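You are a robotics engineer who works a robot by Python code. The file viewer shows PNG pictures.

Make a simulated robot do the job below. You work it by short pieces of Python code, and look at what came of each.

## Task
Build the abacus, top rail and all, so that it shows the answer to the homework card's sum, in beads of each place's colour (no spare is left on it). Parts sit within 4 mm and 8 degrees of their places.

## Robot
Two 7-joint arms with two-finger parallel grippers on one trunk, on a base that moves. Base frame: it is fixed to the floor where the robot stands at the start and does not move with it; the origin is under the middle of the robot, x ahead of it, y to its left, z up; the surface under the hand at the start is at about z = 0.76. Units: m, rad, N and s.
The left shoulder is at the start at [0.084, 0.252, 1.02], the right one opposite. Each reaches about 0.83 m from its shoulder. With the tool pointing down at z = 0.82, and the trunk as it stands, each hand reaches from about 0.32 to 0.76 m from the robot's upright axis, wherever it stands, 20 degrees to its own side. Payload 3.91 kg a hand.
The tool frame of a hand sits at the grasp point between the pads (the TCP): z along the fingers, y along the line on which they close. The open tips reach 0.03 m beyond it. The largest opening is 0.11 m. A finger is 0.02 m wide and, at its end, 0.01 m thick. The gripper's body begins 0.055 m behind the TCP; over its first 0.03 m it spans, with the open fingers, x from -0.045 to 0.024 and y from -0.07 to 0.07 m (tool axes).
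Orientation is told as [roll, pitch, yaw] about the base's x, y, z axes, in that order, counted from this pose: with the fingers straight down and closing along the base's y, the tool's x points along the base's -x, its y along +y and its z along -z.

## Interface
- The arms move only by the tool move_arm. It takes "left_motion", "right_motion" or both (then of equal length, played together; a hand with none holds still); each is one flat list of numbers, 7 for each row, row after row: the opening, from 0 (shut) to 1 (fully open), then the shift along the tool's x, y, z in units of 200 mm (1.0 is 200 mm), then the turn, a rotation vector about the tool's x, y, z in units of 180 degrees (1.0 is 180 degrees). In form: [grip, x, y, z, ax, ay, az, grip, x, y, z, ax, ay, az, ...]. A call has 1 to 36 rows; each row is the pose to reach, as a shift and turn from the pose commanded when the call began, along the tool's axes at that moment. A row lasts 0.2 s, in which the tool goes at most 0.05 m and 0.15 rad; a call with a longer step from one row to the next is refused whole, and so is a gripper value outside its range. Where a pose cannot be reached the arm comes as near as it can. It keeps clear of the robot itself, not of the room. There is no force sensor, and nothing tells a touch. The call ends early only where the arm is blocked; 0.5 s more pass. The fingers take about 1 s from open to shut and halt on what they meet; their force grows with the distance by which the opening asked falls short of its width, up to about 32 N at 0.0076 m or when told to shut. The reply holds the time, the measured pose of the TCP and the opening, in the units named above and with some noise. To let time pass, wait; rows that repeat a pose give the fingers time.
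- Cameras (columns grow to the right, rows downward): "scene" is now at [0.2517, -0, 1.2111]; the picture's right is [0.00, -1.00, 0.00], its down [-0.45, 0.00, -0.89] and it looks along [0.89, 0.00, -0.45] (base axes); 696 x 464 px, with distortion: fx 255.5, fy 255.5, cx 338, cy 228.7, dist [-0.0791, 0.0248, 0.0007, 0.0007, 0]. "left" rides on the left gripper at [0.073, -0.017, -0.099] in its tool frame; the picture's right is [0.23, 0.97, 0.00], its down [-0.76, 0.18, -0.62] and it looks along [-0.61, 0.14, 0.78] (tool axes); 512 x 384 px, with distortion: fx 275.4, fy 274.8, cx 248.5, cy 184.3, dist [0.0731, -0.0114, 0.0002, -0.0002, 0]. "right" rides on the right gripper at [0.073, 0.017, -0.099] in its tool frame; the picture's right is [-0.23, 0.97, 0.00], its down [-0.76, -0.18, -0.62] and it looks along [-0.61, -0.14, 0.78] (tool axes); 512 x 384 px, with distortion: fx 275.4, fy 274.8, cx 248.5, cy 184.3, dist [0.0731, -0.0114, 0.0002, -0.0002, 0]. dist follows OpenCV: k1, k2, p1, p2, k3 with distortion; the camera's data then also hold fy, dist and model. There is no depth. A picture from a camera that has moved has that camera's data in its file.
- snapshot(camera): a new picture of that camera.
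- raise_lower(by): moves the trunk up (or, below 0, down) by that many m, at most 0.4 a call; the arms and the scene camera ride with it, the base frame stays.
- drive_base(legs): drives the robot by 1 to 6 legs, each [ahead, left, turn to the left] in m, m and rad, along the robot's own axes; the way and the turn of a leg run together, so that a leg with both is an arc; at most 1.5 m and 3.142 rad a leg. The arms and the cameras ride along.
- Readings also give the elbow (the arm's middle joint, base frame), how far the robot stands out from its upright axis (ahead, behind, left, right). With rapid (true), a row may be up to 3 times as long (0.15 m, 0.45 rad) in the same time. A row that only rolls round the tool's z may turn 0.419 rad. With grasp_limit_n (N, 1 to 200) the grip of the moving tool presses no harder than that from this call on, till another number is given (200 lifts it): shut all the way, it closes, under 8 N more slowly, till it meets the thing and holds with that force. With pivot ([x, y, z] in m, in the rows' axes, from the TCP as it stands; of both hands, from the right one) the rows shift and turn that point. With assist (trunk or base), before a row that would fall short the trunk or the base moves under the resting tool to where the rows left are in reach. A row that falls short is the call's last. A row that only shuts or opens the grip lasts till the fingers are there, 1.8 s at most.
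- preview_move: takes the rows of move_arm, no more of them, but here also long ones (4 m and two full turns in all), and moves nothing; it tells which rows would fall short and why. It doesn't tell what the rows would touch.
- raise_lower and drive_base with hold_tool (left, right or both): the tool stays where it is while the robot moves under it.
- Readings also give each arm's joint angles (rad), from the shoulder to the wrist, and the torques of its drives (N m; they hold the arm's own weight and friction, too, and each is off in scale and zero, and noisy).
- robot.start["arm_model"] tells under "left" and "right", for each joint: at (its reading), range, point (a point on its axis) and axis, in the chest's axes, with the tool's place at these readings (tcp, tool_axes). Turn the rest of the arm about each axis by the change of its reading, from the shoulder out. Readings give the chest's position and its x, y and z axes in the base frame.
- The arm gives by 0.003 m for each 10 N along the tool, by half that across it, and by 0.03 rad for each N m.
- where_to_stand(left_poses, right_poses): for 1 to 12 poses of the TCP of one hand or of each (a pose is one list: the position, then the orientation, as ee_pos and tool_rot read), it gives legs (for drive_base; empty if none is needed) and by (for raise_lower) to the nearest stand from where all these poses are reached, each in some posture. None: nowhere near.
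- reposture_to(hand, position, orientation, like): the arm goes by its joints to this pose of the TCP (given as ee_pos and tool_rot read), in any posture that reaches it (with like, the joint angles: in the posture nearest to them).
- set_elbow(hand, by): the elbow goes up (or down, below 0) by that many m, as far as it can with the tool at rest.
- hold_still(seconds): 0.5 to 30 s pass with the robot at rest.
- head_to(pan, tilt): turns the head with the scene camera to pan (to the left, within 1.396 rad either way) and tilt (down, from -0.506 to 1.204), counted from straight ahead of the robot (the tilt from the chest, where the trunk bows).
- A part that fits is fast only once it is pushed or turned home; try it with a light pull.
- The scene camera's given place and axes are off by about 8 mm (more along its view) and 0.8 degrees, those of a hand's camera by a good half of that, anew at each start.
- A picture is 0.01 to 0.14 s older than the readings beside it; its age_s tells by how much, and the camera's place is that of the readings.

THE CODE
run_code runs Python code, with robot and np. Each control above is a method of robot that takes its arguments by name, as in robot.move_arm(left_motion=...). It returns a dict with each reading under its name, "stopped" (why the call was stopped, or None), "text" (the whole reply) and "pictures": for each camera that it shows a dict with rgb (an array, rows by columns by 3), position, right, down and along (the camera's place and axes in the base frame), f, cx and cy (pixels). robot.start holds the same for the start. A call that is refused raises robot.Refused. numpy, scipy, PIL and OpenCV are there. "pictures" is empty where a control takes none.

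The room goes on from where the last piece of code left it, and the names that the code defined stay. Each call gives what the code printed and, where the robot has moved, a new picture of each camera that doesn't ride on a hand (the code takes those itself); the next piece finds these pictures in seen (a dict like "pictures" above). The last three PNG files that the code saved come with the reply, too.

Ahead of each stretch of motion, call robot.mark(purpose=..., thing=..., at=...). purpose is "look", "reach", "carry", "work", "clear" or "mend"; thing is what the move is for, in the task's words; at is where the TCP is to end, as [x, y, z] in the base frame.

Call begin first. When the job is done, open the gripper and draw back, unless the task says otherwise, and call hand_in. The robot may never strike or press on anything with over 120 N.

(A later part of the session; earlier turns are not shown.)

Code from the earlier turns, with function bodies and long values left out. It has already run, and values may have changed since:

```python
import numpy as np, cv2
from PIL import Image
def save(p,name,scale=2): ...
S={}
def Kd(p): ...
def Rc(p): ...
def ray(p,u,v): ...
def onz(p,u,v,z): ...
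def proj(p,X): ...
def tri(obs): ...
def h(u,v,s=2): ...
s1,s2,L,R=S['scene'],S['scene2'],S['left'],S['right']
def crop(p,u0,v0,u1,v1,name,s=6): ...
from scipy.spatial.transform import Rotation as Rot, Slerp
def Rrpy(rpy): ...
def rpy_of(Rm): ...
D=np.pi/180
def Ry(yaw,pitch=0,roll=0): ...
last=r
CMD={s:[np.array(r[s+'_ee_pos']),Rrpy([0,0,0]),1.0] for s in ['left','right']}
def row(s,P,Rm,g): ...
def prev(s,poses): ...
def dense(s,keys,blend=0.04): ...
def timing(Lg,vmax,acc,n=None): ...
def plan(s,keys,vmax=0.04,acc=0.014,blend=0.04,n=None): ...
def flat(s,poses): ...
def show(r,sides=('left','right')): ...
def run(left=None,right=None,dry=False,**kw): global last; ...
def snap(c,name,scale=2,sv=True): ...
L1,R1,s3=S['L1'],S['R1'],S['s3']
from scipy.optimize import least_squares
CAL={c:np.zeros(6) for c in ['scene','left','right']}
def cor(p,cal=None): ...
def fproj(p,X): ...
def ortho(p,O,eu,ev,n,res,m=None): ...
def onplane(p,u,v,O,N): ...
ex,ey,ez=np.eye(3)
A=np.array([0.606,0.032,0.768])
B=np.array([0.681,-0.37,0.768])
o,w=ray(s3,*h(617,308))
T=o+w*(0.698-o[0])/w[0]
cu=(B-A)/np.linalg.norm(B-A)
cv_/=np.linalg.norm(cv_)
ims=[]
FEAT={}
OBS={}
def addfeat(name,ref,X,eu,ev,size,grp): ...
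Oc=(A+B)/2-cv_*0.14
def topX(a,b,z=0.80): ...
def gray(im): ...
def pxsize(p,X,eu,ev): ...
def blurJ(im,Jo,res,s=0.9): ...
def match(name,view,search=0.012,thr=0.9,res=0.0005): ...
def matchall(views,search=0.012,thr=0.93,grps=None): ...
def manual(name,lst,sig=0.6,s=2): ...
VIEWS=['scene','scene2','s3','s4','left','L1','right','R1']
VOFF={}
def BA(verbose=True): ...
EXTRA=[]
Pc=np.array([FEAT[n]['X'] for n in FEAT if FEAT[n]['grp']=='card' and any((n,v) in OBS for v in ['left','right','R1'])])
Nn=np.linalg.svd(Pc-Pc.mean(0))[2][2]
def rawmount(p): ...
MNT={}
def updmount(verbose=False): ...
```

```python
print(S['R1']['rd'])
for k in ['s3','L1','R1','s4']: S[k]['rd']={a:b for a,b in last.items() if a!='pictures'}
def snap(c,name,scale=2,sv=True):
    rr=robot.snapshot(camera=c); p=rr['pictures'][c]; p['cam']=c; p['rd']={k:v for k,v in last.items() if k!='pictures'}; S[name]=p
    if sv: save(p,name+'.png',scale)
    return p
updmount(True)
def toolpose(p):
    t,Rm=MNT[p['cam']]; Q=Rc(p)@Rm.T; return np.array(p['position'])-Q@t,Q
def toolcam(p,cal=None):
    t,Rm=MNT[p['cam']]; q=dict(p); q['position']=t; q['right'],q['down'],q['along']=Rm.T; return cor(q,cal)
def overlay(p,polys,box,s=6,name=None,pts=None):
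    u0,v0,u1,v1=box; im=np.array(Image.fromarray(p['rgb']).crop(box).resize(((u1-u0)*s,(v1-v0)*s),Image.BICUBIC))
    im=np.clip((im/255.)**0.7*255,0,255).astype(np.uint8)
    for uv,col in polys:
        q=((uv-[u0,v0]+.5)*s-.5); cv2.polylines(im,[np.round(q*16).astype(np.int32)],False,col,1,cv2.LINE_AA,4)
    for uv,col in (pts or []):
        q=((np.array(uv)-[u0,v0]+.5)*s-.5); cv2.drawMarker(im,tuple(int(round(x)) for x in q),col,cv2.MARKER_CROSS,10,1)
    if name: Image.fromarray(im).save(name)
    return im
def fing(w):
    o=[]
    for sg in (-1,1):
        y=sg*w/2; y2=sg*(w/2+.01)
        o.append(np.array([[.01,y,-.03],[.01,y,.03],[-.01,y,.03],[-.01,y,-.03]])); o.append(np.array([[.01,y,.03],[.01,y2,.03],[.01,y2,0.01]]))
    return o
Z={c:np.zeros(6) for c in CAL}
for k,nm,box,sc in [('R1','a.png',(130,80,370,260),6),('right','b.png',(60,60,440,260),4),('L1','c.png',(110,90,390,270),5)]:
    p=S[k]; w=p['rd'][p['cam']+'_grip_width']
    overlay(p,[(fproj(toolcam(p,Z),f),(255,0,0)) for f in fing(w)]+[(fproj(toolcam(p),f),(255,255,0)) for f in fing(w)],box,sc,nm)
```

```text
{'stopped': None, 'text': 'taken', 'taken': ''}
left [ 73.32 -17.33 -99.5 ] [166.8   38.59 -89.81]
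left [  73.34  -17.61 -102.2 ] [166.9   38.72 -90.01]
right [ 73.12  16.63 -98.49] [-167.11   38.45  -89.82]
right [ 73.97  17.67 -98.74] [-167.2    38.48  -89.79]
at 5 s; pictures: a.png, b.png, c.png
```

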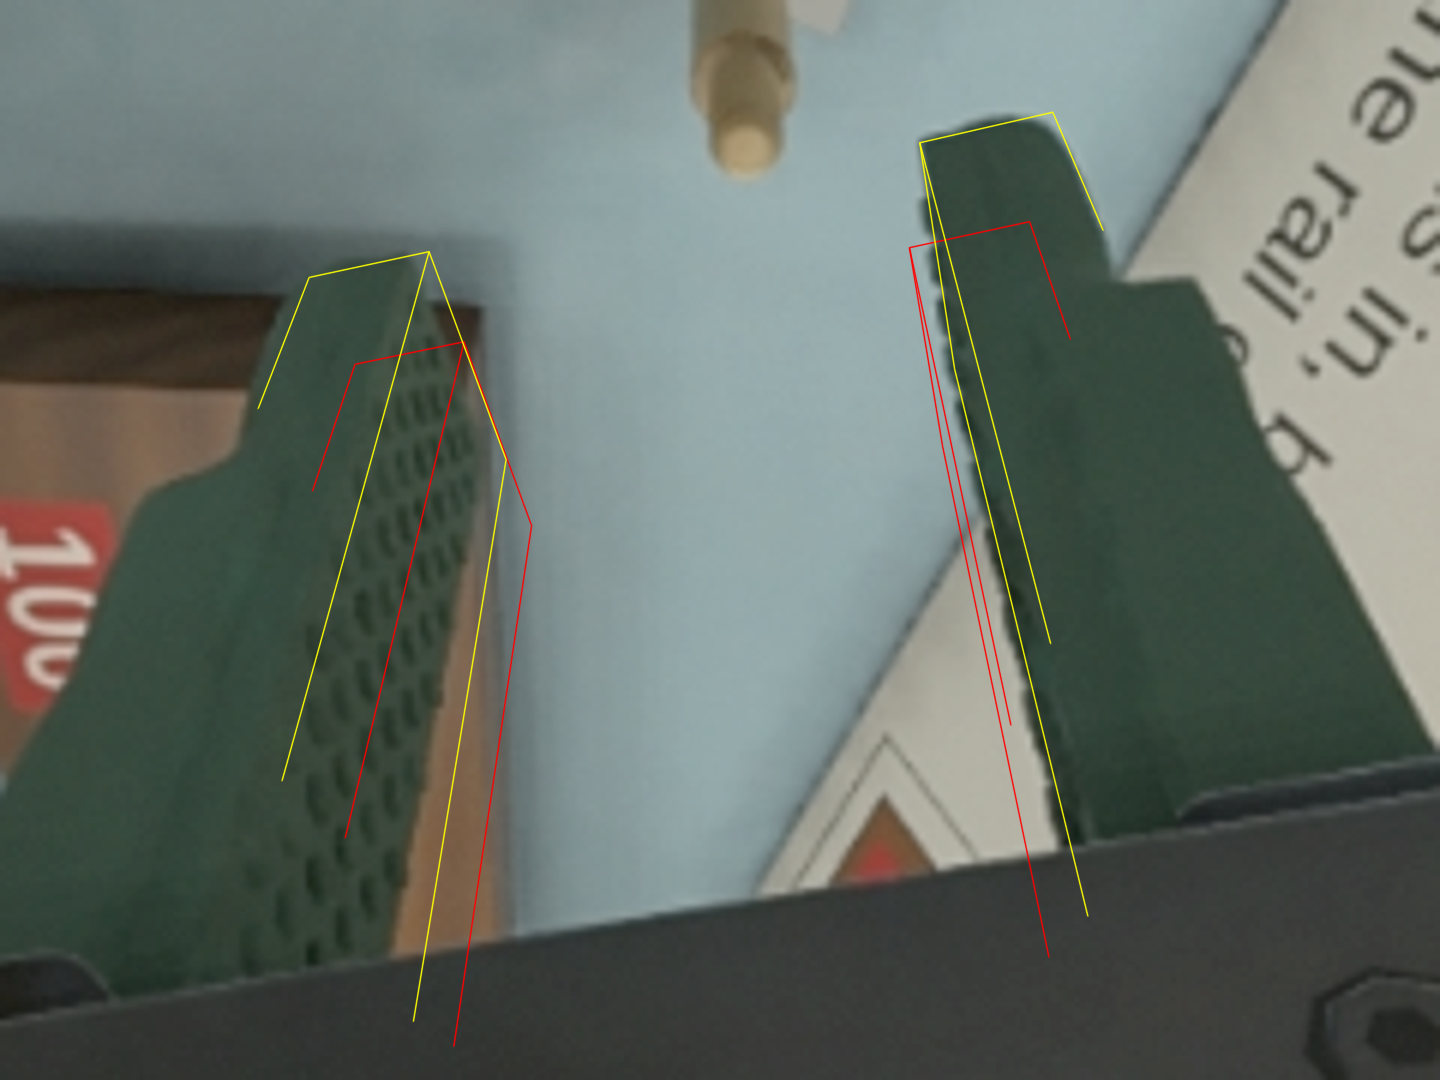

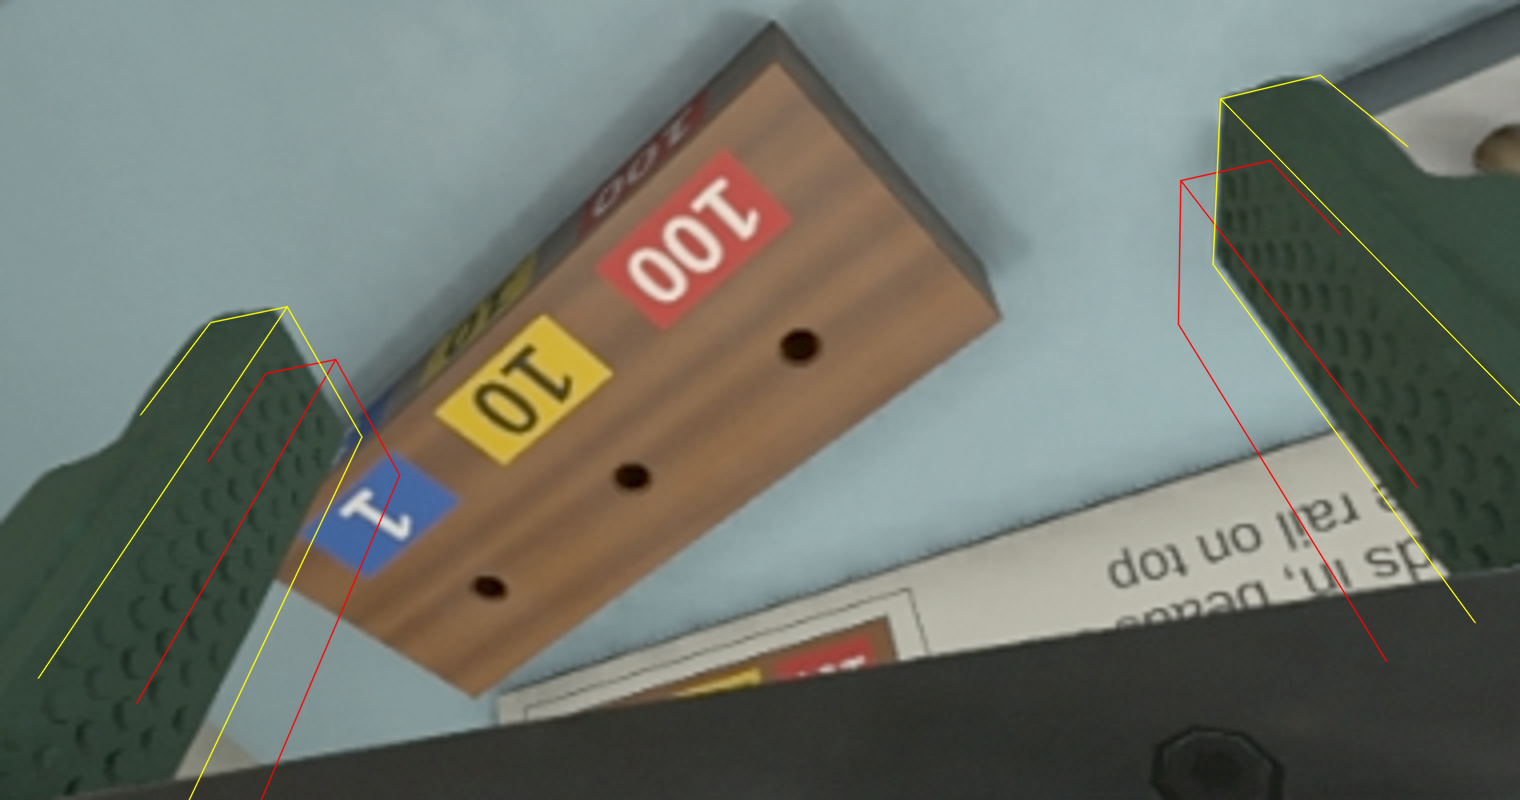

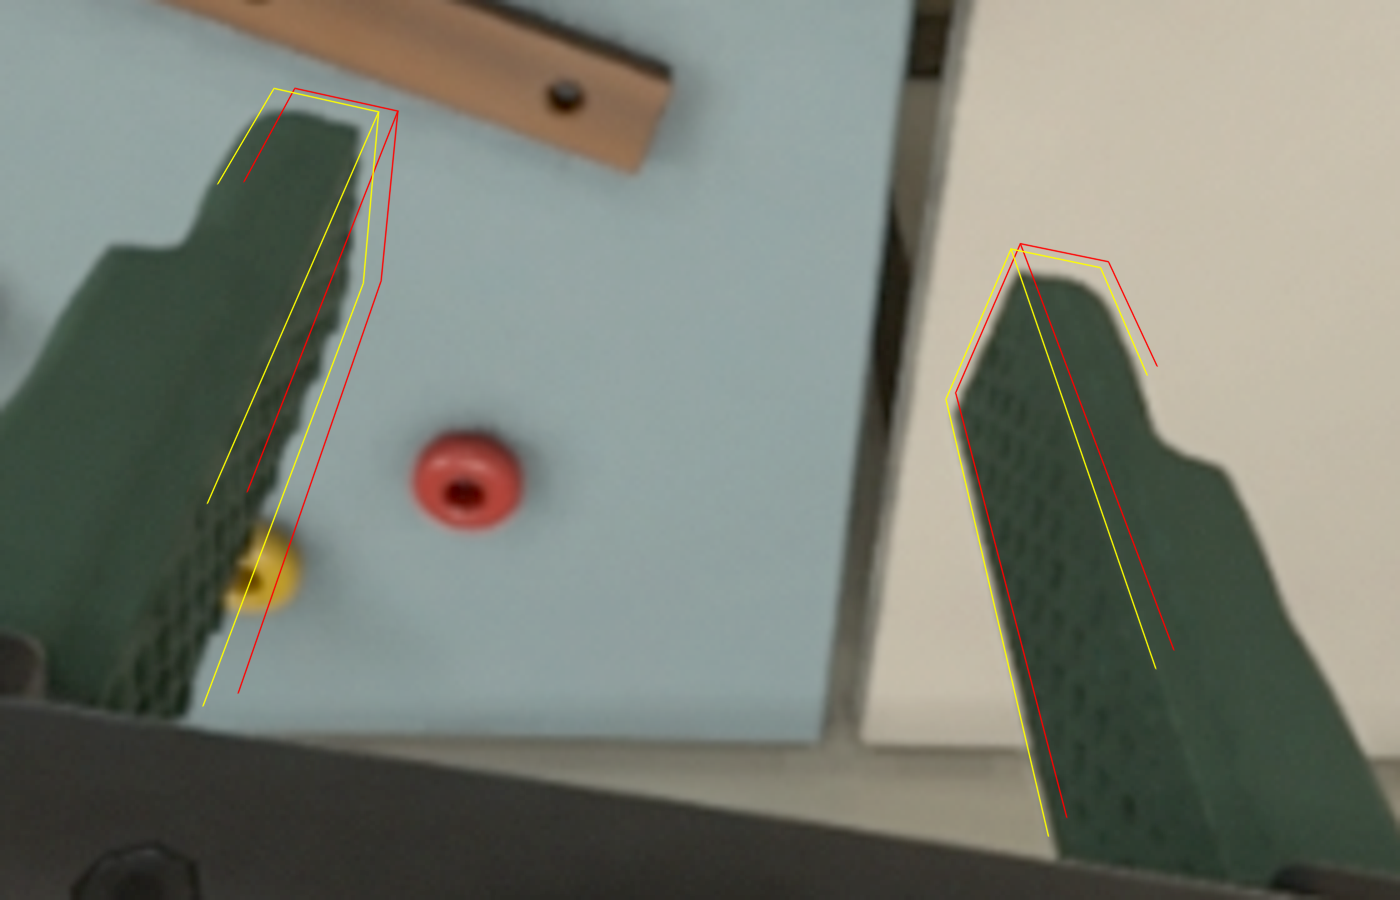

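```python
for k,s in [('L1','left'),('R1','right')]:
    p=S[k];P,Q,_=CMD[s]; print(np.round(Q.T@(p['position']-P)*1e3,2),np.round(Rot.from_matrix(Q.T@Rc(p)).as_euler('ZYZ',degrees=True),2))
MNT={'left':(np.array([.0733,-.0169,-.0994]),Rot.from_euler('ZYZ',[167,38.55,-90],degrees=True).as_matrix()),'right':(np.array([.0733,.0169,-.0994]),Rot.from_euler('ZYZ',[-167,38.55,-90],degrees=True).as_matrix())}
def ub(a,b,box,s): return np.array([(a+.5)/s-.5+box[0],(b+.5)/s-.5+box[1]])
FT=[]
for k,w,box,s,lst in [('R1',.0385,(130,80),6,[(411,258,1,-1),(492,465,-1,-1),(920,143,1,1)]),('right',.11,(60,60),4,[(276,308,1,-1),(346,438,-1,-1),(1219,100,1,1),(1216,256,-1,1)]),('L1',.066,(110,90),5,[(358,128,1,-1),(1018,276,1,1),(958,405,-1,1)])]:
    for a,b,sx,sy in lst: FT.append((k,np.array([.01*sx,sy*(w/2+.0006),.03]),ub(a,b,box,s)))
def ftres(cal,X): return np.concatenate([(fproj(toolcam(S[k],cal),P)[0]-uv)/1.2 for k,P,uv in FT])
EXTRA=[ftres]
BA(); print(np.round(ftres(CAL,None)*1.2,1))
def circ(C,r,n=40,ax=ez):
    a=np.linspace(0,2*np.pi,n); u=np.cross(ax,[1,0.1,0]);u/=np.linalg.norm(u); v=np.cross(ax,u); return np.array(C)+r*(np.outer(np.cos(a),u)+np.outer(np.sin(a),v))
def rodlines(p,xy,zs):
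    return [(fproj(p,circ([xy[0],xy[1],z],r)),(255,0,0)) for z,r in zs]
zs=[(.9076,.003),(.89,.006),(.79,.008)]
o1=overlay(R1,rodlines(cor(R1),FEAT['rodR']['X'],zs)+rodlines(cor(R1),FEAT['rodM']['X'],zs),(215,0,315,120),9,'a.png')
o1=overlay(s3,rodlines(cor(s3),FEAT['rodR']['X'],zs)+rodlines(cor(s3),FEAT['rodM']['X'],zs),(285,275,385,375),10,'b.png')
```

```text
[ 72.9 -17.7 -99.2] [166.89  38.87 -89.78]
[ 72.83  18.24 -99.5 ] [-166.97   38.43  -89.9 ]
scene [2.  4.7 4.3] [ 0.14 -0.03  0.15] +- [0.8 0.9 0.7] [0.12 0.09 0.08]
left [ 2.4 -2.6  3.7] [-0.26 -0.29 -0.32] +- [0.6 0.7 1. ] [0.13 0.12 0.12]
right [ 1.5  2.9 13.7] [-0.38  0.16  0.22] +- [0.4 0.4 0.6] [0.13 0.13 0.09]
L1 6 rms 0.24 off [0.1 0.  0. ] [-0.    0.01 -0.  ] []
R1 14 rms 0.16 off [-0.1 -0.1  0. ] [ 0.   -0.01 -0.  ] []
left 14 rms 0.19 off [-0.1  0.   0. ] [-0.   -0.01 -0.  ] []
right 12 rms 0.06 off [-0.   0.1  0. ] [-0.01  0.    0.  ] []
s3 31 rms 0.13 off [ 0.   0.  -0.1] [-0.  0. -0.] []
s4 31 rms 0.13 off [-0.1 -0.1 -0. ] [ 0.01 -0.01  0.01] []
scene 30 rms 0.05 off [0.1 0.  0.1] [-0.    0.01 -0.01] []
scene2 31 rms 0.04 off [0. 0. 0.] [0. 0. 0.] []
h100 [ 0.512  -0.2021  0.799 ] [0.6 0.5 1. ]
h10 [ 0.551  -0.2718  0.799 ] [0.7 0.7 1. ]
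h1 [ 0.5901 -0.3414  0.799 ] [0.9 0.8 1. ]
l100a [ 0.4617 -0.214   0.799 ] [0.6 0.5 1. ]
l100b [ 0.4774 -0.2394  0.7991] [0.6 0.6 1. ]
l10a [ 0.5037 -0.2865  0.7991] [0.7 0.7 1. ]
l10b [ 0.5165 -0.308   0.7991] [0.7 0.7 1. ]
l1 [ 0.5498 -0.3658  0.799 ] [0.8 0.8 1. ]
railR [0.5596 0.1159 0.7728] [0.8 0.6 1.3]
railM [0.5711 0.1948 0.7728] [0.9 0.7 1.3]
railL [0.5821 0.2749 0.7728] [1.  0.7 1.3]
y1 [0.6957 0.1009 0.7704] [1.8 0.9 2.2]
b1 [0.4252 0.1726 0.769 ] [3.2 2.6 7.5]
b2 [ 0.3604 -0.1084  0.766 ] [0.8 1.  2.1]
r1 [0.7231 0.2656 0.7674] [3.9 1.6 4. ]
rodR [ 0.5111 -0.0286  0.9055] [1.  0.9 2.1]
rodM [0.503  0.0107 0.9049] [0.9 0.6 2.2]
cardBL [0.6104 0.0308 0.7617] [1.  0.8 1.7]
[ 0.6 -0.7  0.3 -0.5 -0.9 -0.  -0.3  0.1  1.3  0.1  0.7 -0.6 -0.4  2.
  0.7 -0.4  0.1 -1.8 -1.3  2.7]
at 5 s; pictures: a.png, b.png
```

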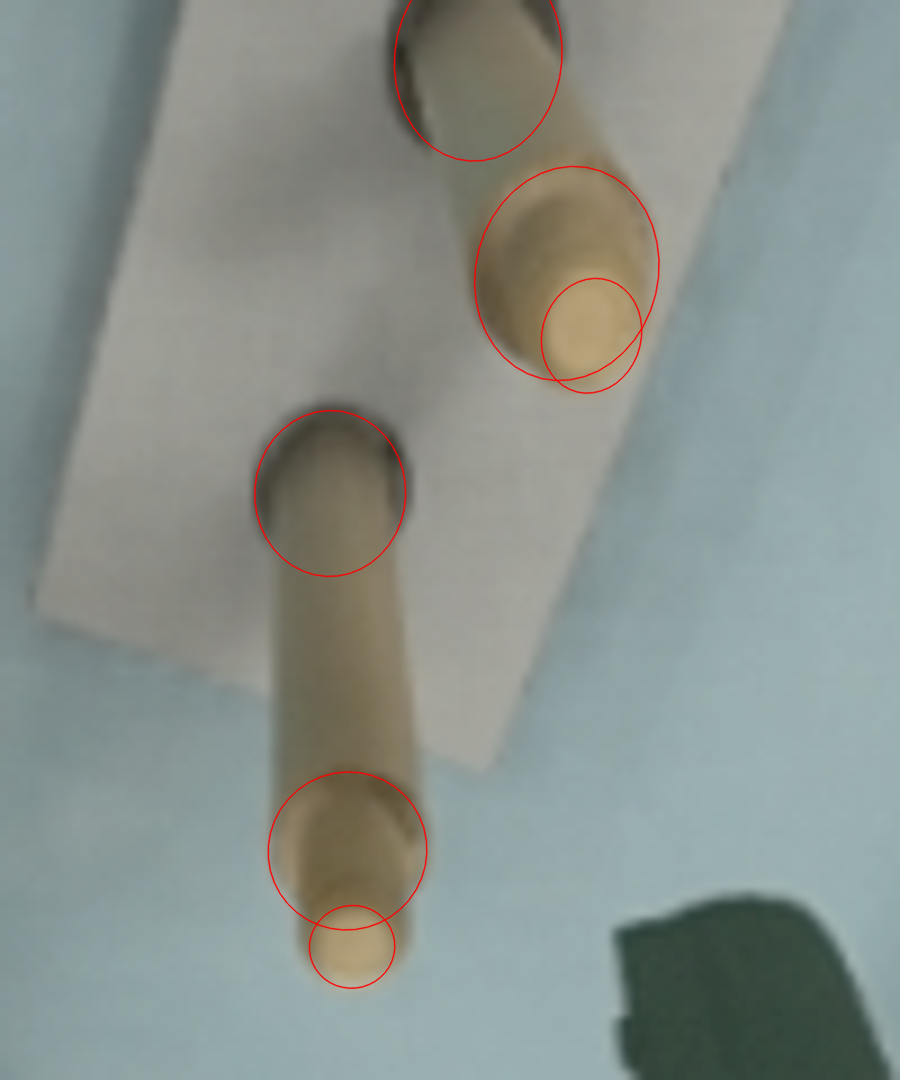

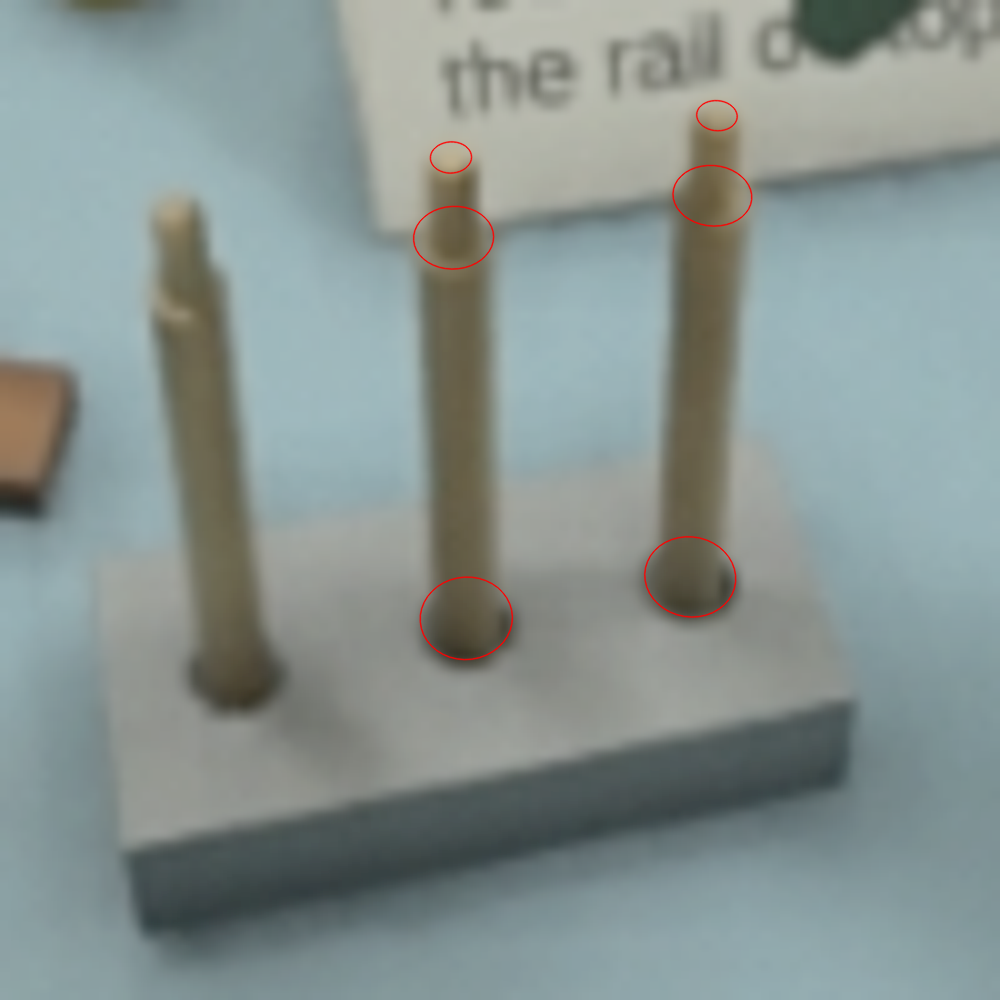

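```python
V=lambda *a: np.array(a,float)
rod1=V(0.511,-0.0287)
robot.mark(purpose="reach",thing="first rod",at=[0.511,-0.0287,0.875])
r=run(right=plan('right',[(V(*rod1,0.945),Ry(-45),0.32),(V(*rod1,0.875),Ry(-45),0.3)],vmax=0.03,acc=0.01,blend=0.02))
p=snap('right','R2'); P,Q=toolpose(p); print(P,rpy_of(Q)/D)
zs=[(.906,.003),(.888,.006),(.79,.008)]
overlay(p,rodlines(cor(p),rod1,zs)+rodlines(cor(p),FEAT['rodM']['X'],zs),(130,0,370,260),5,'a.png');
```

```text
t 7.0 stopped None
right [ 0.5122 -0.0294  0.8744] err mm [ 1.2 -0.7 -0.6] rot [ -0.11   0.06 -45.03] w 0.0329 q [2.351, 0.29, -1.665, 1.62, -1.401, 1.52, -1.038] tq [18.91, 1.58, 7.17, -1.2, 0.0, -0.07, -0.03]
right joints allow a turn about the tool's z of: [4.363, -1.92] | trunk travel left (down, up): [-0.28, 0.235] | robot x, y, heading: [0.0025, 0.0006, 0.003] | chest position: [0.0666, 0.0005, 1.0305]
[ 0.5115 -0.0278  0.8723] [ -0.1571   0.1629 -45.1853]
at 7 s; pictures: scene, R2.png, a.png
```

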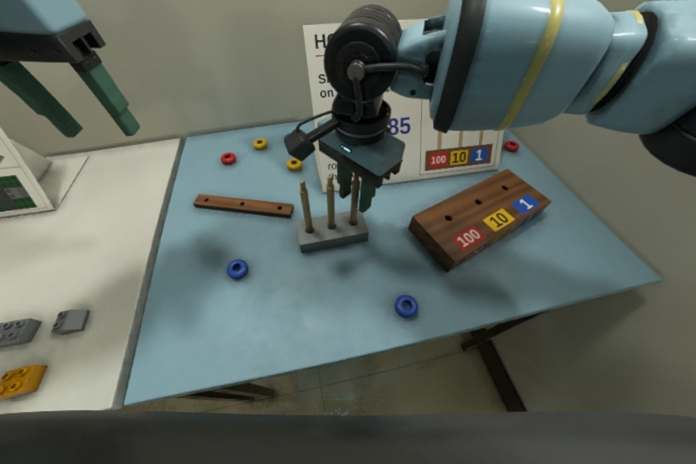

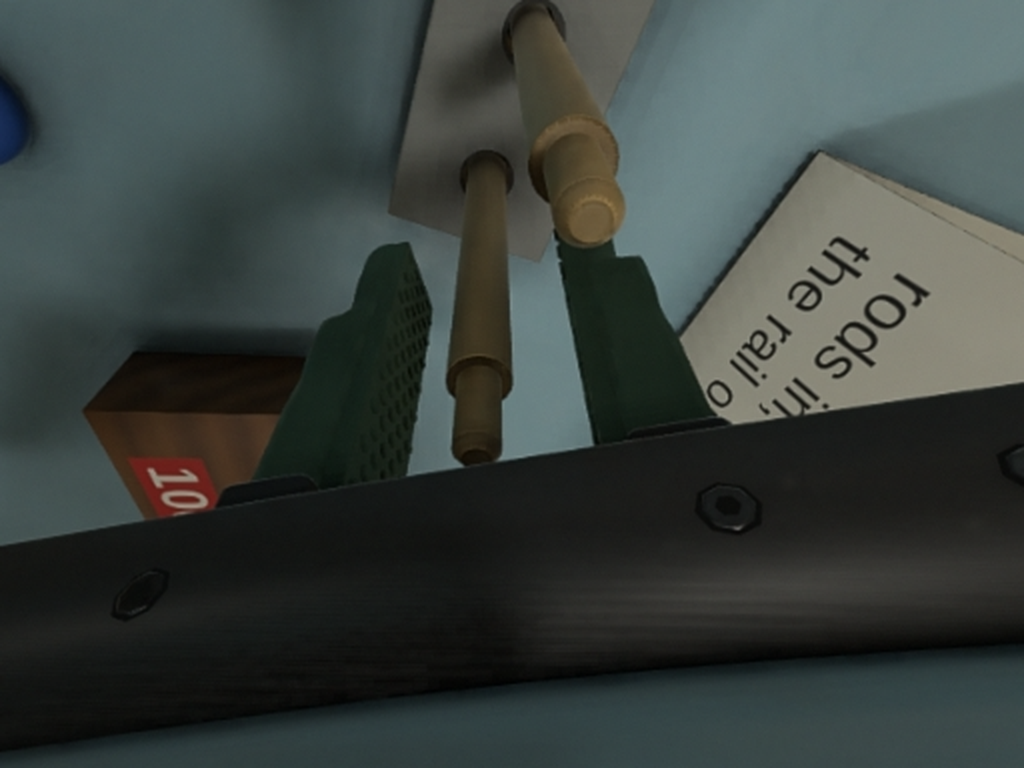

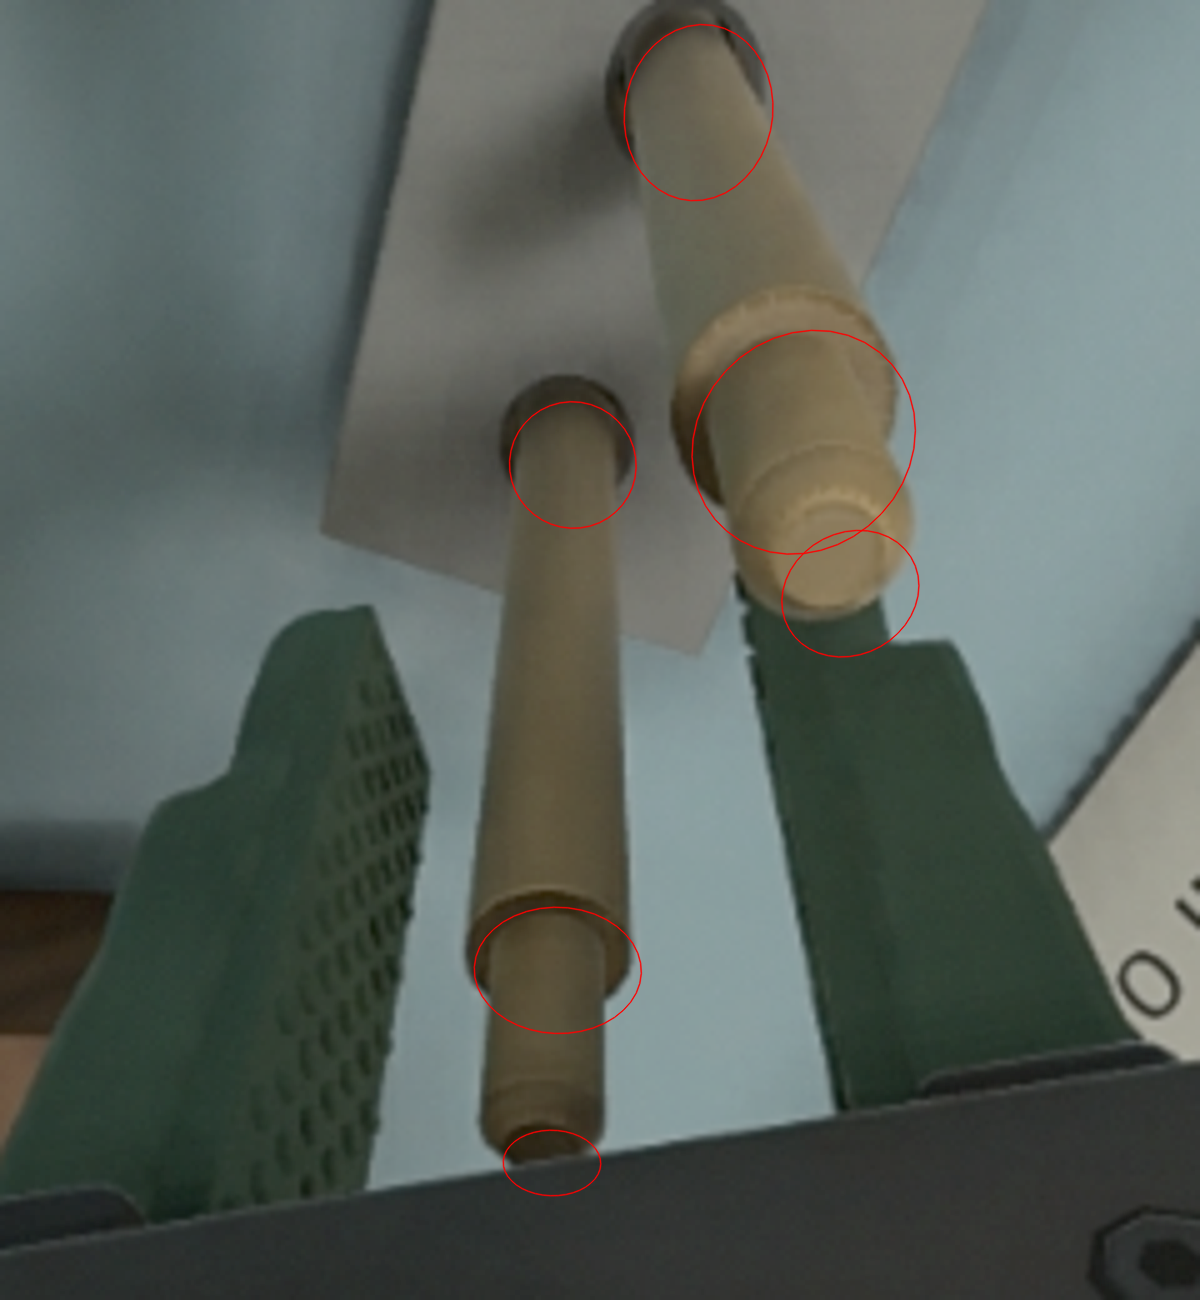

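```python
for i in range(4):
    q=robot.snapshot(camera='right')['pictures']['right']; q['cam']='right'; P,Q=toolpose(q); print(P,rpy_of(Q)/D,q['age_s'],np.abs(q['rgb'].astype(float)-S['R2']['rgb']).mean())
print(robot.preview_move(right_motion=[0.3,0,0,0,0,0,0]))
for k in ['s3','s4']: print(S[k]['position'],S[k]['along'],S[k]['right'])
print(seen['scene']['position'],seen['scene']['along'],seen['scene']['right'])
```

```text
[ 0.5115 -0.0278  0.8723] [ -0.1571   0.1629 -45.1853] 0.024 2.522364298502604
[ 0.5115 -0.0278  0.8723] [ -0.1571   0.1629 -45.1853] 0.024 10.044194539388021
[ 0.5115 -0.0278  0.8723] [ -0.1571   0.1629 -45.1853] 0.024 8.846379597981771
[ 0.5115 -0.0278  0.8723] [ -0.1571   0.1629 -45.1853] 0.024 13.242279052734375
{'stopped': None, 'text': 'every row is in reach', 'every row is in reach': '', 'pictures': {}}
[ 0.2472 -0.      1.198 ] [ 0.8227  0.     -0.5685] [ 0. -1.  0.]
[ 0.2291 -0.      1.1672] [ 0.581   0.     -0.8139] [ 0. -1.  0.]
[ 0.2291 -0.      1.1671] [ 0.5809  0.     -0.8139] [ 0. -1.  0.]
at 7 s; pictures: scene
```

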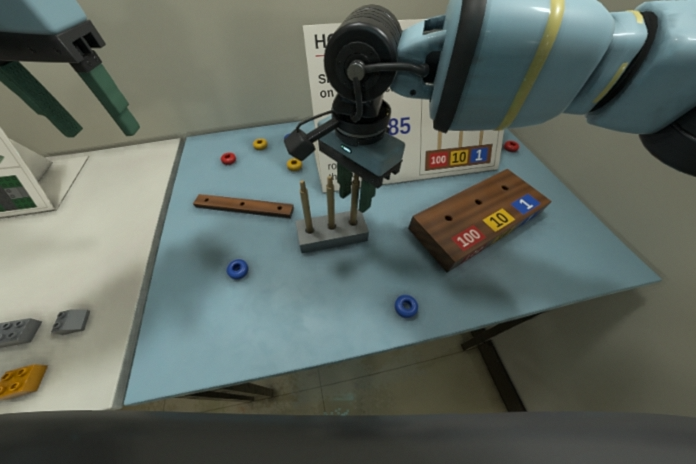

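```python
def edgefit(p,a,b,half=3,trim=0.15,n=None):
    # subpixel line through the strongest colour edge near segment a-b (pixel coords); returns the line in undistorted normalised coords
    im=cv2.GaussianBlur(p['rgb'].astype(np.float32),(0,0),0.6); a=np.array(a,float);b=np.array(b,float); d=b-a; Lg=np.linalg.norm(d); d/=Lg; nn=np.array([-d[1],d[0]])
    ts=np.linspace(trim,1-trim,n or max(5,int(Lg))); ss=np.arange(-half,half+.01,.1); pts=[]
    G=a+ts[:,None,None]*Lg*d+ss[None,:,None]*nn; G=G.astype(np.float32)
    from scipy.ndimage import map_coordinates
    I=np.stack([map_coordinates(im[...,c],[G[...,1],G[...,0]],order=3,mode='nearest') for c in range(3)],-1)
    g=np.linalg.norm(np.gradient(I,axis=1),axis=2)
    for i in range(len(ts)):
        j=g[i].argmax()
        if 0<j<len(ss)-1: pts.append(G[i,j])
    K,dd=Kd(p); x=cv2.undistortPoints(np.array(pts,float)[:,None],K,dd)[:,0]
    vx,vy,x0,y0=cv2.fitLine(x.astype(np.float32)*1000,cv2.DIST_HUBER,0,.01,.01).ravel()
    return np.cross([x0/1000,y0/1000,1],[x0/1000+vx,y0/1000+vy,1])
def corner(p,c,a,b,s=2,half=2.5):
    c,a,b=[np.array(h(*x,s)) for x in (c,a,b)]
    x=np.cross(edgefit(p,c,a,half),edgefit(p,c,b,half)); x=x/x[2]; K,dd=Kd(p)
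    return cv2.projectPoints(x[None],np.zeros(3),np.zeros(3),K,dd)[0][0,0]
def cornerfeat(name,X,d1,d2,views,Lg=0.02,half=2.5,sig=0.2,grp='c'):
    X=np.array(X,float)
    if name not in FEAT: FEAT[name]=dict(ref=None,X=X,grp=grp)
    for v in views:
        p=cor(S[v]); u=fproj(p,[X,X+d1*Lg,X+d2*Lg])
        c=corner(p,*u,s=1,half=half); u=u+(c-u[0]); c=corner(p,*u,s=1,half=1.5)
        OBS[(name,v)]=(*c,sig)
R2=S['R2']
su=V(0.2,-0.98,0);sv=V(0.98,0.2,0)
Xa=tri([(cor(R2),*h(389,212)),(cor(R1),*h(439,135)),(cor(s3),*h(741,685))])[0];Xb=tri([(cor(R2),*h(540,262)),(cor(R1),*h(538,170))])[0]; print(Xa,Xb)
cornerfeat('stA',Xa,-su,sv,['R1','R2','s3','s4'])
cornerfeat('stB',Xb,-su,-sv,['R1','R2'],Lg=0.012)
bu=V(0.488,-0.873,0);bv=V(0.873,0.488,0)
Xc=tri([(cor(R2),*h(84,410)),(cor(R1),*h(220,287)),(cor(R),*h(509,151))])[0]; print(Xc)
cornerfeat('baseA',Xc,bu,bv,['R1','R2','right','s3','s4'],Lg=0.03,sig=0.3,grp='base')
Xd=FEAT['cardBL']['X']
matchall(['R2'],search=0.004,thr=0.95)
FEAT['cardBL']['X']=Xd; OBS[('cardBL','R2')]=(*h(820,150),0.7)
OBS[('rodM','R2')]=(*ub(832,543,(130,0),5),0.5)
OBS[('rodM','R1')]=(*ub(591,332,(215,0),9),0.3)
BA()
```

```text
[ 0.4896 -0.0544  0.7909] [ 0.5435 -0.0456  0.7804]
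[ 0.4227 -0.19    0.7976]
scene [1.8 4.4 4.3] [-0.04 -0.03  0.16] +- [0.8 0.9 0.7] [0.11 0.09 0.08]
left [ 2.2 -2.4  4. ] [-0.11 -0.18 -0.25] +- [0.6 0.6 1. ] [0.12 0.11 0.12]
right [ 1.8  3.4 13.7] [-0.16  0.1   0.14] +- [0.4 0.4 0.5] [0.11 0.11 0.09]
L1 6 rms 0.26 off [ 0.2 -0.1  0. ] [0.   0.02 0.  ] []
R1 17 rms 0.18 off [-0.2 -0.4  0.2] [ 0.01 -0.03 -0.01] []
R2 8 rms 0.21 off [ 0.3  0.8 -0.1] [-0.02  0.04 -0.01] []
left 14 rms 0.25 off [-0.1  0.  -0. ] [-0.   -0.01 -0.01] []
right 13 rms 0.07 off [-0.  -0.1 -0. ] [ 0.01 -0.    0.02] []
s3 33 rms 0.16 off [ 0.  0. -0.] [-0.  0. -0.] []
s4 33 rms 0.14 off [-0.1 -0.  -0.1] [ 0.   -0.01  0.01] []
scene 30 rms 0.05 off [0.1 0.  0.1] [-0.    0.01 -0.  ] []
scene2 31 rms 0.05 off [0. 0. 0.] [0. 0. 0.] []
h100 [ 0.5113 -0.2022  0.7977] [0.5 0.5 0.8]
h10 [ 0.5504 -0.2719  0.7977] [0.6 0.6 0.8]
h1 [ 0.5894 -0.3416  0.7977] [0.7 0.7 0.8]
l100a [ 0.4609 -0.214   0.7978] [0.4 0.5 0.8]
l100b [ 0.4767 -0.2396  0.7977] [0.5 0.5 0.8]
l10a [ 0.503  -0.2867  0.7977] [0.6 0.6 0.8]
l10b [ 0.5158 -0.3083  0.7977] [0.6 0.6 0.8]
l1 [ 0.5491 -0.3661  0.7977] [0.7 0.7 0.8]
railR [0.5589 0.1164 0.7715] [0.8 0.6 1.2]
railM [0.5704 0.1953 0.7715] [0.9 0.6 1.2]
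railL [0.5815 0.2756 0.7715] [0.9 0.7 1.2]
y1 [0.6951 0.1015 0.769 ] [1.8 0.8 2.2]
b1 [0.4246 0.1732 0.7676] [3.2 2.6 7.5]
b2 [ 0.3593 -0.1083  0.7654] [0.8 1.  2.1]
r1 [0.7228 0.2663 0.7655] [3.9 1.6 3.9]
rodR [ 0.5109 -0.0286  0.9044] [1.  0.9 2.1]
rodM [0.5034 0.0105 0.9022] [0.5 0.4 1.1]
cardBL [0.6093 0.0319 0.7611] [1.  0.6 1.5]
stA [ 0.4894 -0.0562  0.7854] [0.4 0.5 0.9]
stB [ 0.5418 -0.0443  0.786 ] [0.6 0.7 1.8]
baseA [ 0.4213 -0.1905  0.7976] [0.4 0.5 0.8]
at 7 s; pictures: none, as the robot has not moved
```

```python
def fuse(p,cmd):
    s=p['cam']
    if 'raw' not in p: p['raw']={k:p[k] for k in ['position','right','down','along']}
    q=dict(p);q.update(p['raw']); P1,Q1=toolpose(q)
    Ps=[P1,np.array(p['rd'][s+'_ee_pos'])];Qs=[Q1,Rrpy(p['rd'][s+'_tool_rot'])]
    if cmd is not None: Ps.append(cmd[0]);Qs.append(cmd[1])
    p['cmd']=cmd; p['src']=(Ps,Qs)
    P=np.mean(Ps,0);Q=Rot.from_matrix(Qs).mean().as_matrix(); t,Rm=MNT[s]
    p['position']=P+Q@t; p['right'],p['down'],p['along']=(Q@Rm).T
fuse(S['left'],None);fuse(S['right'],None);fuse(L1,CMD['left'][:2]);fuse(R1,(V(0.502,-0.027,0.985),Ry(-45)));fuse(R2,CMD['right'][:2])
def snap(c,name,scale=2,sv=True,free=True):
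    rr=robot.snapshot(camera=c); p=rr['pictures'][c]; p['cam']=c; p['name']=name; p['rd']={k:v for k,v in last.items() if k!='pictures'}; S[name]=p
    acc=[p['rgb'].astype(float)]
    for i in range(3):
        a=robot.snapshot(camera=c)['pictures'][c]['rgb'].astype(float); acc.append(a)
    p['rgb']=np.clip(np.mean(acc,0)+.5,0,255).astype(np.uint8)
    if c!='scene': fuse(p,CMD[c][:2] if free else None)
    if sv: save(p,name+'.png',scale)
    return p
for k in S: S[k]['name']=k
from scipy.sparse import lil_matrix
def BA(verbose=True,only=None,sp=.0008,sr=.0015):
    names=[n for n in FEAT if sum(1 for (a,v) in OBS if a==n)>=2]; idx={n:i for i,n in enumerate(names)}
    views=sorted({v for (a,v) in OBS if a in idx}); cams=['scene','left','right']
    byv={v:np.array([(idx[a],*OBS[(a,w)]) for (a,w) in OBS if w==v and a in idx]) for v in views}
    nb=18+6*len(views)
    x0=np.r_[np.concatenate([CAL[c] for c in cams]),np.concatenate([VOFF.get(v,np.zeros(6)) for v in views]),np.concatenate([FEAT[n]['X'] for n in names])]
    sg=np.r_[[.006]*3,[.8*D*.7]*3,[.004,.004,.008],[.45*D*.8]*3,[.004,.004,.008],[.45*D*.8]*3,np.concatenate([[S[v].get('sp',sp)]*3+[S[v].get('sr',sr)]*3 for v in views])]
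    def f(x,det=False):
        X=x[nb:].reshape(-1,3); out=[];dd={}
        for k,v in enumerate(views):
            c=S[v]['cam']; p=cor(S[v],{c:x[6*cams.index(c):6*cams.index(c)+6]+x[18+6*k:24+6*k]}); o=byv[v]
            e=fproj(p,X[o[:,0].astype(int)])-o[:,1:3]; dd[v]=e; out.append((e/o[:,3:4]).ravel())
        if det: return dd
        out.append(x[:nb]/sg)
        for gname in ['base','rail']:
            z=np.array([X[idx[n],2] for n in names if FEAT[n]['grp']==gname])
            if len(z): out.append((z-z.mean())/0.0002)
        for fn in EXTRA: out.append(fn({c:x[6*i:6*i+6] for i,c in enumerate(cams)},{n:X[idx[n]] for n in names}))
        return np.concatenate(out)
    sol=least_squares(f,x0,loss='soft_l1',f_scale=2.0,x_scale=1e-3,max_nfev=15)
    for i,c in enumerate(cams): CAL[c]=sol.x[6*i:6*i+6]
    for k,v in enumerate(views): VOFF[v]=sol.x[18+6*k:24+6*k]
    for n in names: FEAT[n]['X']=sol.x[nb:].reshape(-1,3)[idx[n]]
    cov=np.linalg.pinv(sol.jac.T@sol.jac); sd=np.sqrt(cov.diagonal())
    if verbose:
        for i,c in enumerate(cams): print(c,np.round(CAL[c][:3]*1e3,1),np.round(CAL[c][3:]/D,2),'+-',np.round(sd[6*i:6*i+3]*1e3,1),np.round(sd[6*i+3:6*i+6]/D,2))
        dd=f(sol.x,True)
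        for v in views: print(v,len(dd[v]),'rms',np.round(np.sqrt((dd[v]**2).mean()),2),'off',np.round(VOFF[v][:3]*1e3,1),np.round(VOFF[v][3:]/D,2),[(names[int(byv[v][j,0])],np.round(dd[v][j],1).tolist()) for j in range(len(dd[v])) if np.linalg.norm(dd[v][j])>3*byv[v][j,3]])
        for n in names:
            if (only is None and FEAT[n]['grp']!='card') or (only and n in only): print(n,FEAT[n]['X'],np.round(sd[nb+3*idx[n]:nb+3*idx[n]+3]*1e3,1))
def best(k):
    p=S[k]; return cor(p,{p['cam']:CAL[p['cam']]+VOFF.get(k,0)})
def besttool(k):
    p=S[k]; return toolpose(cor(p,{p['cam']:VOFF.get(k,np.zeros(6))}))
BA(only=['h100','h10','h1','rodR','rodM','stA'])
for k in ['R1','R2','L1']:
    P,Q=besttool(k); print(k,P,rpy_of(Q)/D,[np.round((x-P)*1e3,1) for x in S[k]['src'][0]])
zs=[(.9025,.0028),(.885,.006),(.786,.008)]
overlay(R2,rodlines(best('R2'),rod1,zs)+rodlines(best('R2'),FEAT['rodM']['X'],zs),(130,0,370,260),5,'a.png');
```

```text
scene [2.4 3.9 4.4] [-0.04 -0.05  0.14] +- [1.1 1.3 1. ] [0.16 0.13 0.13]
left [ 2.2 -2.4  3.5] [-0.2  -0.22 -0.3 ] +- [0.7 0.7 1.1] [0.19 0.18 0.16]
right [ 1.5  3.3 13.9] [-0.16  0.17  0.18] +- [0.5 0.4 0.6] [0.14 0.16 0.13]
L1 6 rms 0.23 off [ 0.1  0.5 -0. ] [-0.04  0.01 -0.02] []
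R1 17 rms 0.15 off [-0.2 -0.4 -0. ] [-0.    0.01 -0.01] []
R2 8 rms 0.22 off [ 0.   0.2 -0. ] [-0.01 -0.01 -0.03] []
left 14 rms 0.23 off [ 0.  -0.3 -0. ] [ 0.02 -0.01  0.  ] []
right 13 rms 0.06 off [-0.1 -0.   0.1] [0.01 0.   0.03] []
s3 33 rms 0.15 off [0.1 0.  0. ] [-0.   -0.01 -0.  ] []
s4 33 rms 0.13 off [-0.1 -0.2 -0.4] [-0.   -0.01  0.01] []
scene 30 rms 0.05 off [0.  0.1 0.3] [-0.    0.02 -0.  ] []
scene2 31 rms 0.04 off [-0.   0.1  0.1] [0.01 0.   0.  ] []
h100 [ 0.5112 -0.2022  0.799 ] [0.8 0.9 1.2]
h10 [ 0.5501 -0.2717  0.799 ] [1.  1.1 1.2]
h1 [ 0.5891 -0.3412  0.799 ] [1.2 1.3 1.2]
rodR [ 0.5102 -0.0289  0.9058] [1.1 1.  2.2]
rodM [0.5027 0.0099 0.9033] [0.7 0.6 1.4]
stA [ 0.4891 -0.0566  0.787 ] [0.7 0.7 1.2]
R1 [ 0.5023 -0.0268  0.985 ] [  0.0136   0.0491 -45.0766] [array([ 0.8,  0.5, -0. ]), array([ 0.6, -0.7,  0.7]), array([-0.3, -0.2,  0. ])]
R2 [ 0.5116 -0.0287  0.8741] [ -0.1197   0.0696 -45.06  ] [array([-0.1,  0.9, -1.7]), array([ 0.6, -0.7,  0.3]), array([-0.6,  0. ,  0.9])]
L1 [0.5009 0.29   1.0195] [ 0.1243 -0.1735 -0.0565] [array([-0. , -0.6,  0.7]), array([-0.2, -0. , -2.3]), array([-0.9, -0. ,  0.5])]
at 7 s; pictures: a.png
```

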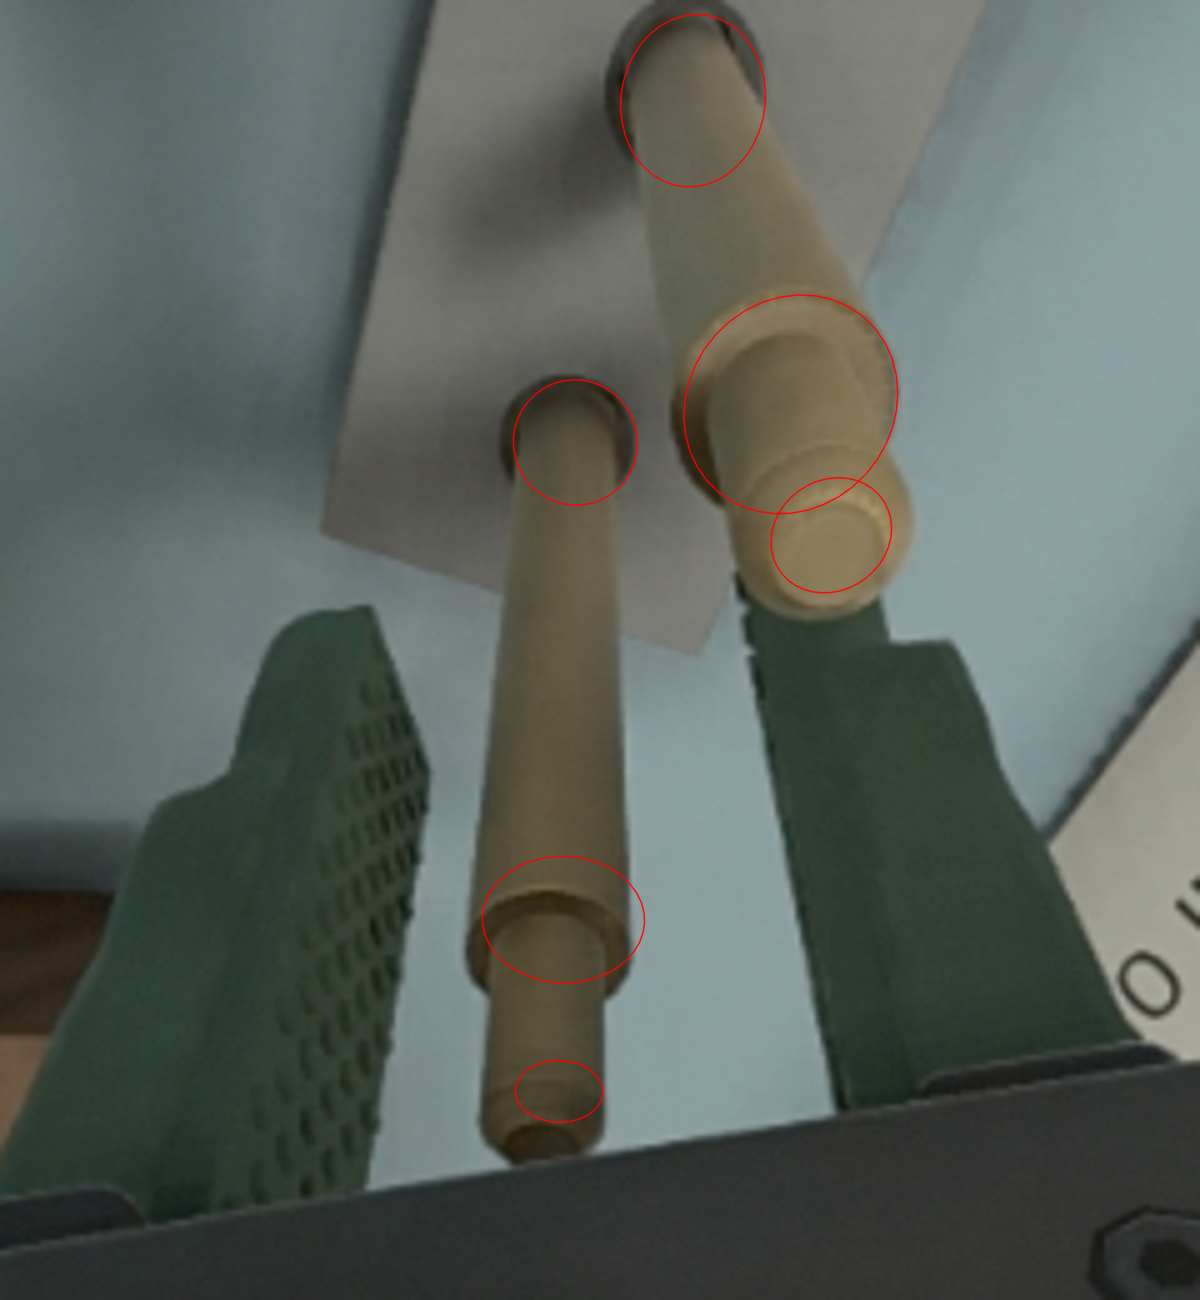

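```python
OBS[('rodR','R2')]=(*ub(543,1146,(130,0),5),0.5); OBS[('rodR','R1')]=(*ub(352,946,(215,0),9),0.3); OBS[('rodM','R2')]=(*ub(830,548,(130,0),5),0.5)
BA(False); print(FEAT['rodR']['X'],FEAT['rodM']['X'],FEAT['h1']['X'])
def grip(s,g,n=1,**kw):
    P,Q,_=CMD[s]; return run(**{s:[(P,Q,g)]*n},**kw)
robot.mark(purpose="carry",thing="first rod",at=[0.589,-0.341,0.925])
r=grip('right',0.0)
p=snap('right','R3',sv=False)
if 0.007<r['right_grip_width']<0.016:
    h1=FEAT['h1']['X']
    r=run(right=plan('right',[(V(*rod1,0.965),Ry(-45),0),(V(h1[0],h1[1],0.965),Ry(-45),0),(V(h1[0],h1[1],0.925),Ry(-45),0)],blend=[0.045,0.03]))
    p=snap('right','R4'); snap('scene','s5',sv=False)
    crop(S['s5'],430,90,570,230,'a.png',7); crop(p,190,30,310,150,'b.png',8)
```

```text
[ 0.5102 -0.0292  0.9071] [0.5025 0.0099 0.9039] [ 0.5891 -0.341   0.7991]
t 7.8 stopped None
right [ 0.5122 -0.0295  0.8743] err mm [ 1.2 -0.8 -0.7] rot [ -0.23   0.06 -45.03] w 0.0108 q [2.351, 0.29, -1.665, 1.62, -1.401, 1.52, -1.038] tq [19.39, 0.23, 7.24, -1.23, -0.01, -0.06, -0.07]
right joints allow a turn about the tool's z of: [4.363, -1.92] | trunk travel left (down, up): [-0.28, 0.235] | robot x, y, heading: [0.0025, 0.0006, 0.003] | chest position: [0.0666, 0.0005, 1.0305]
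t 11.0 stopped None
right [ 0.59   -0.3407  0.9233] err mm [ 0.9  0.3 -1.7] rot [ -0.23   0.06 -45.03] w 0.0108 q [2.386, 0.855, -1.618, 1.435, -1.447, 1.703, -1.773] tq [18.62, -1.79, 7.23, -0.7, -0.01, -0.12, 0.03]
right joints allow a turn about the tool's z of: [4.712, -1.222] | trunk travel left (down, up): [-0.28, 0.235] | robot x, y, heading: [0.0025, 0.0006, 0.003] | chest position: [0.0673, -0.0008, 1.0327]
at 11 s; pictures: scene, R4.png, a.png, b.png
```

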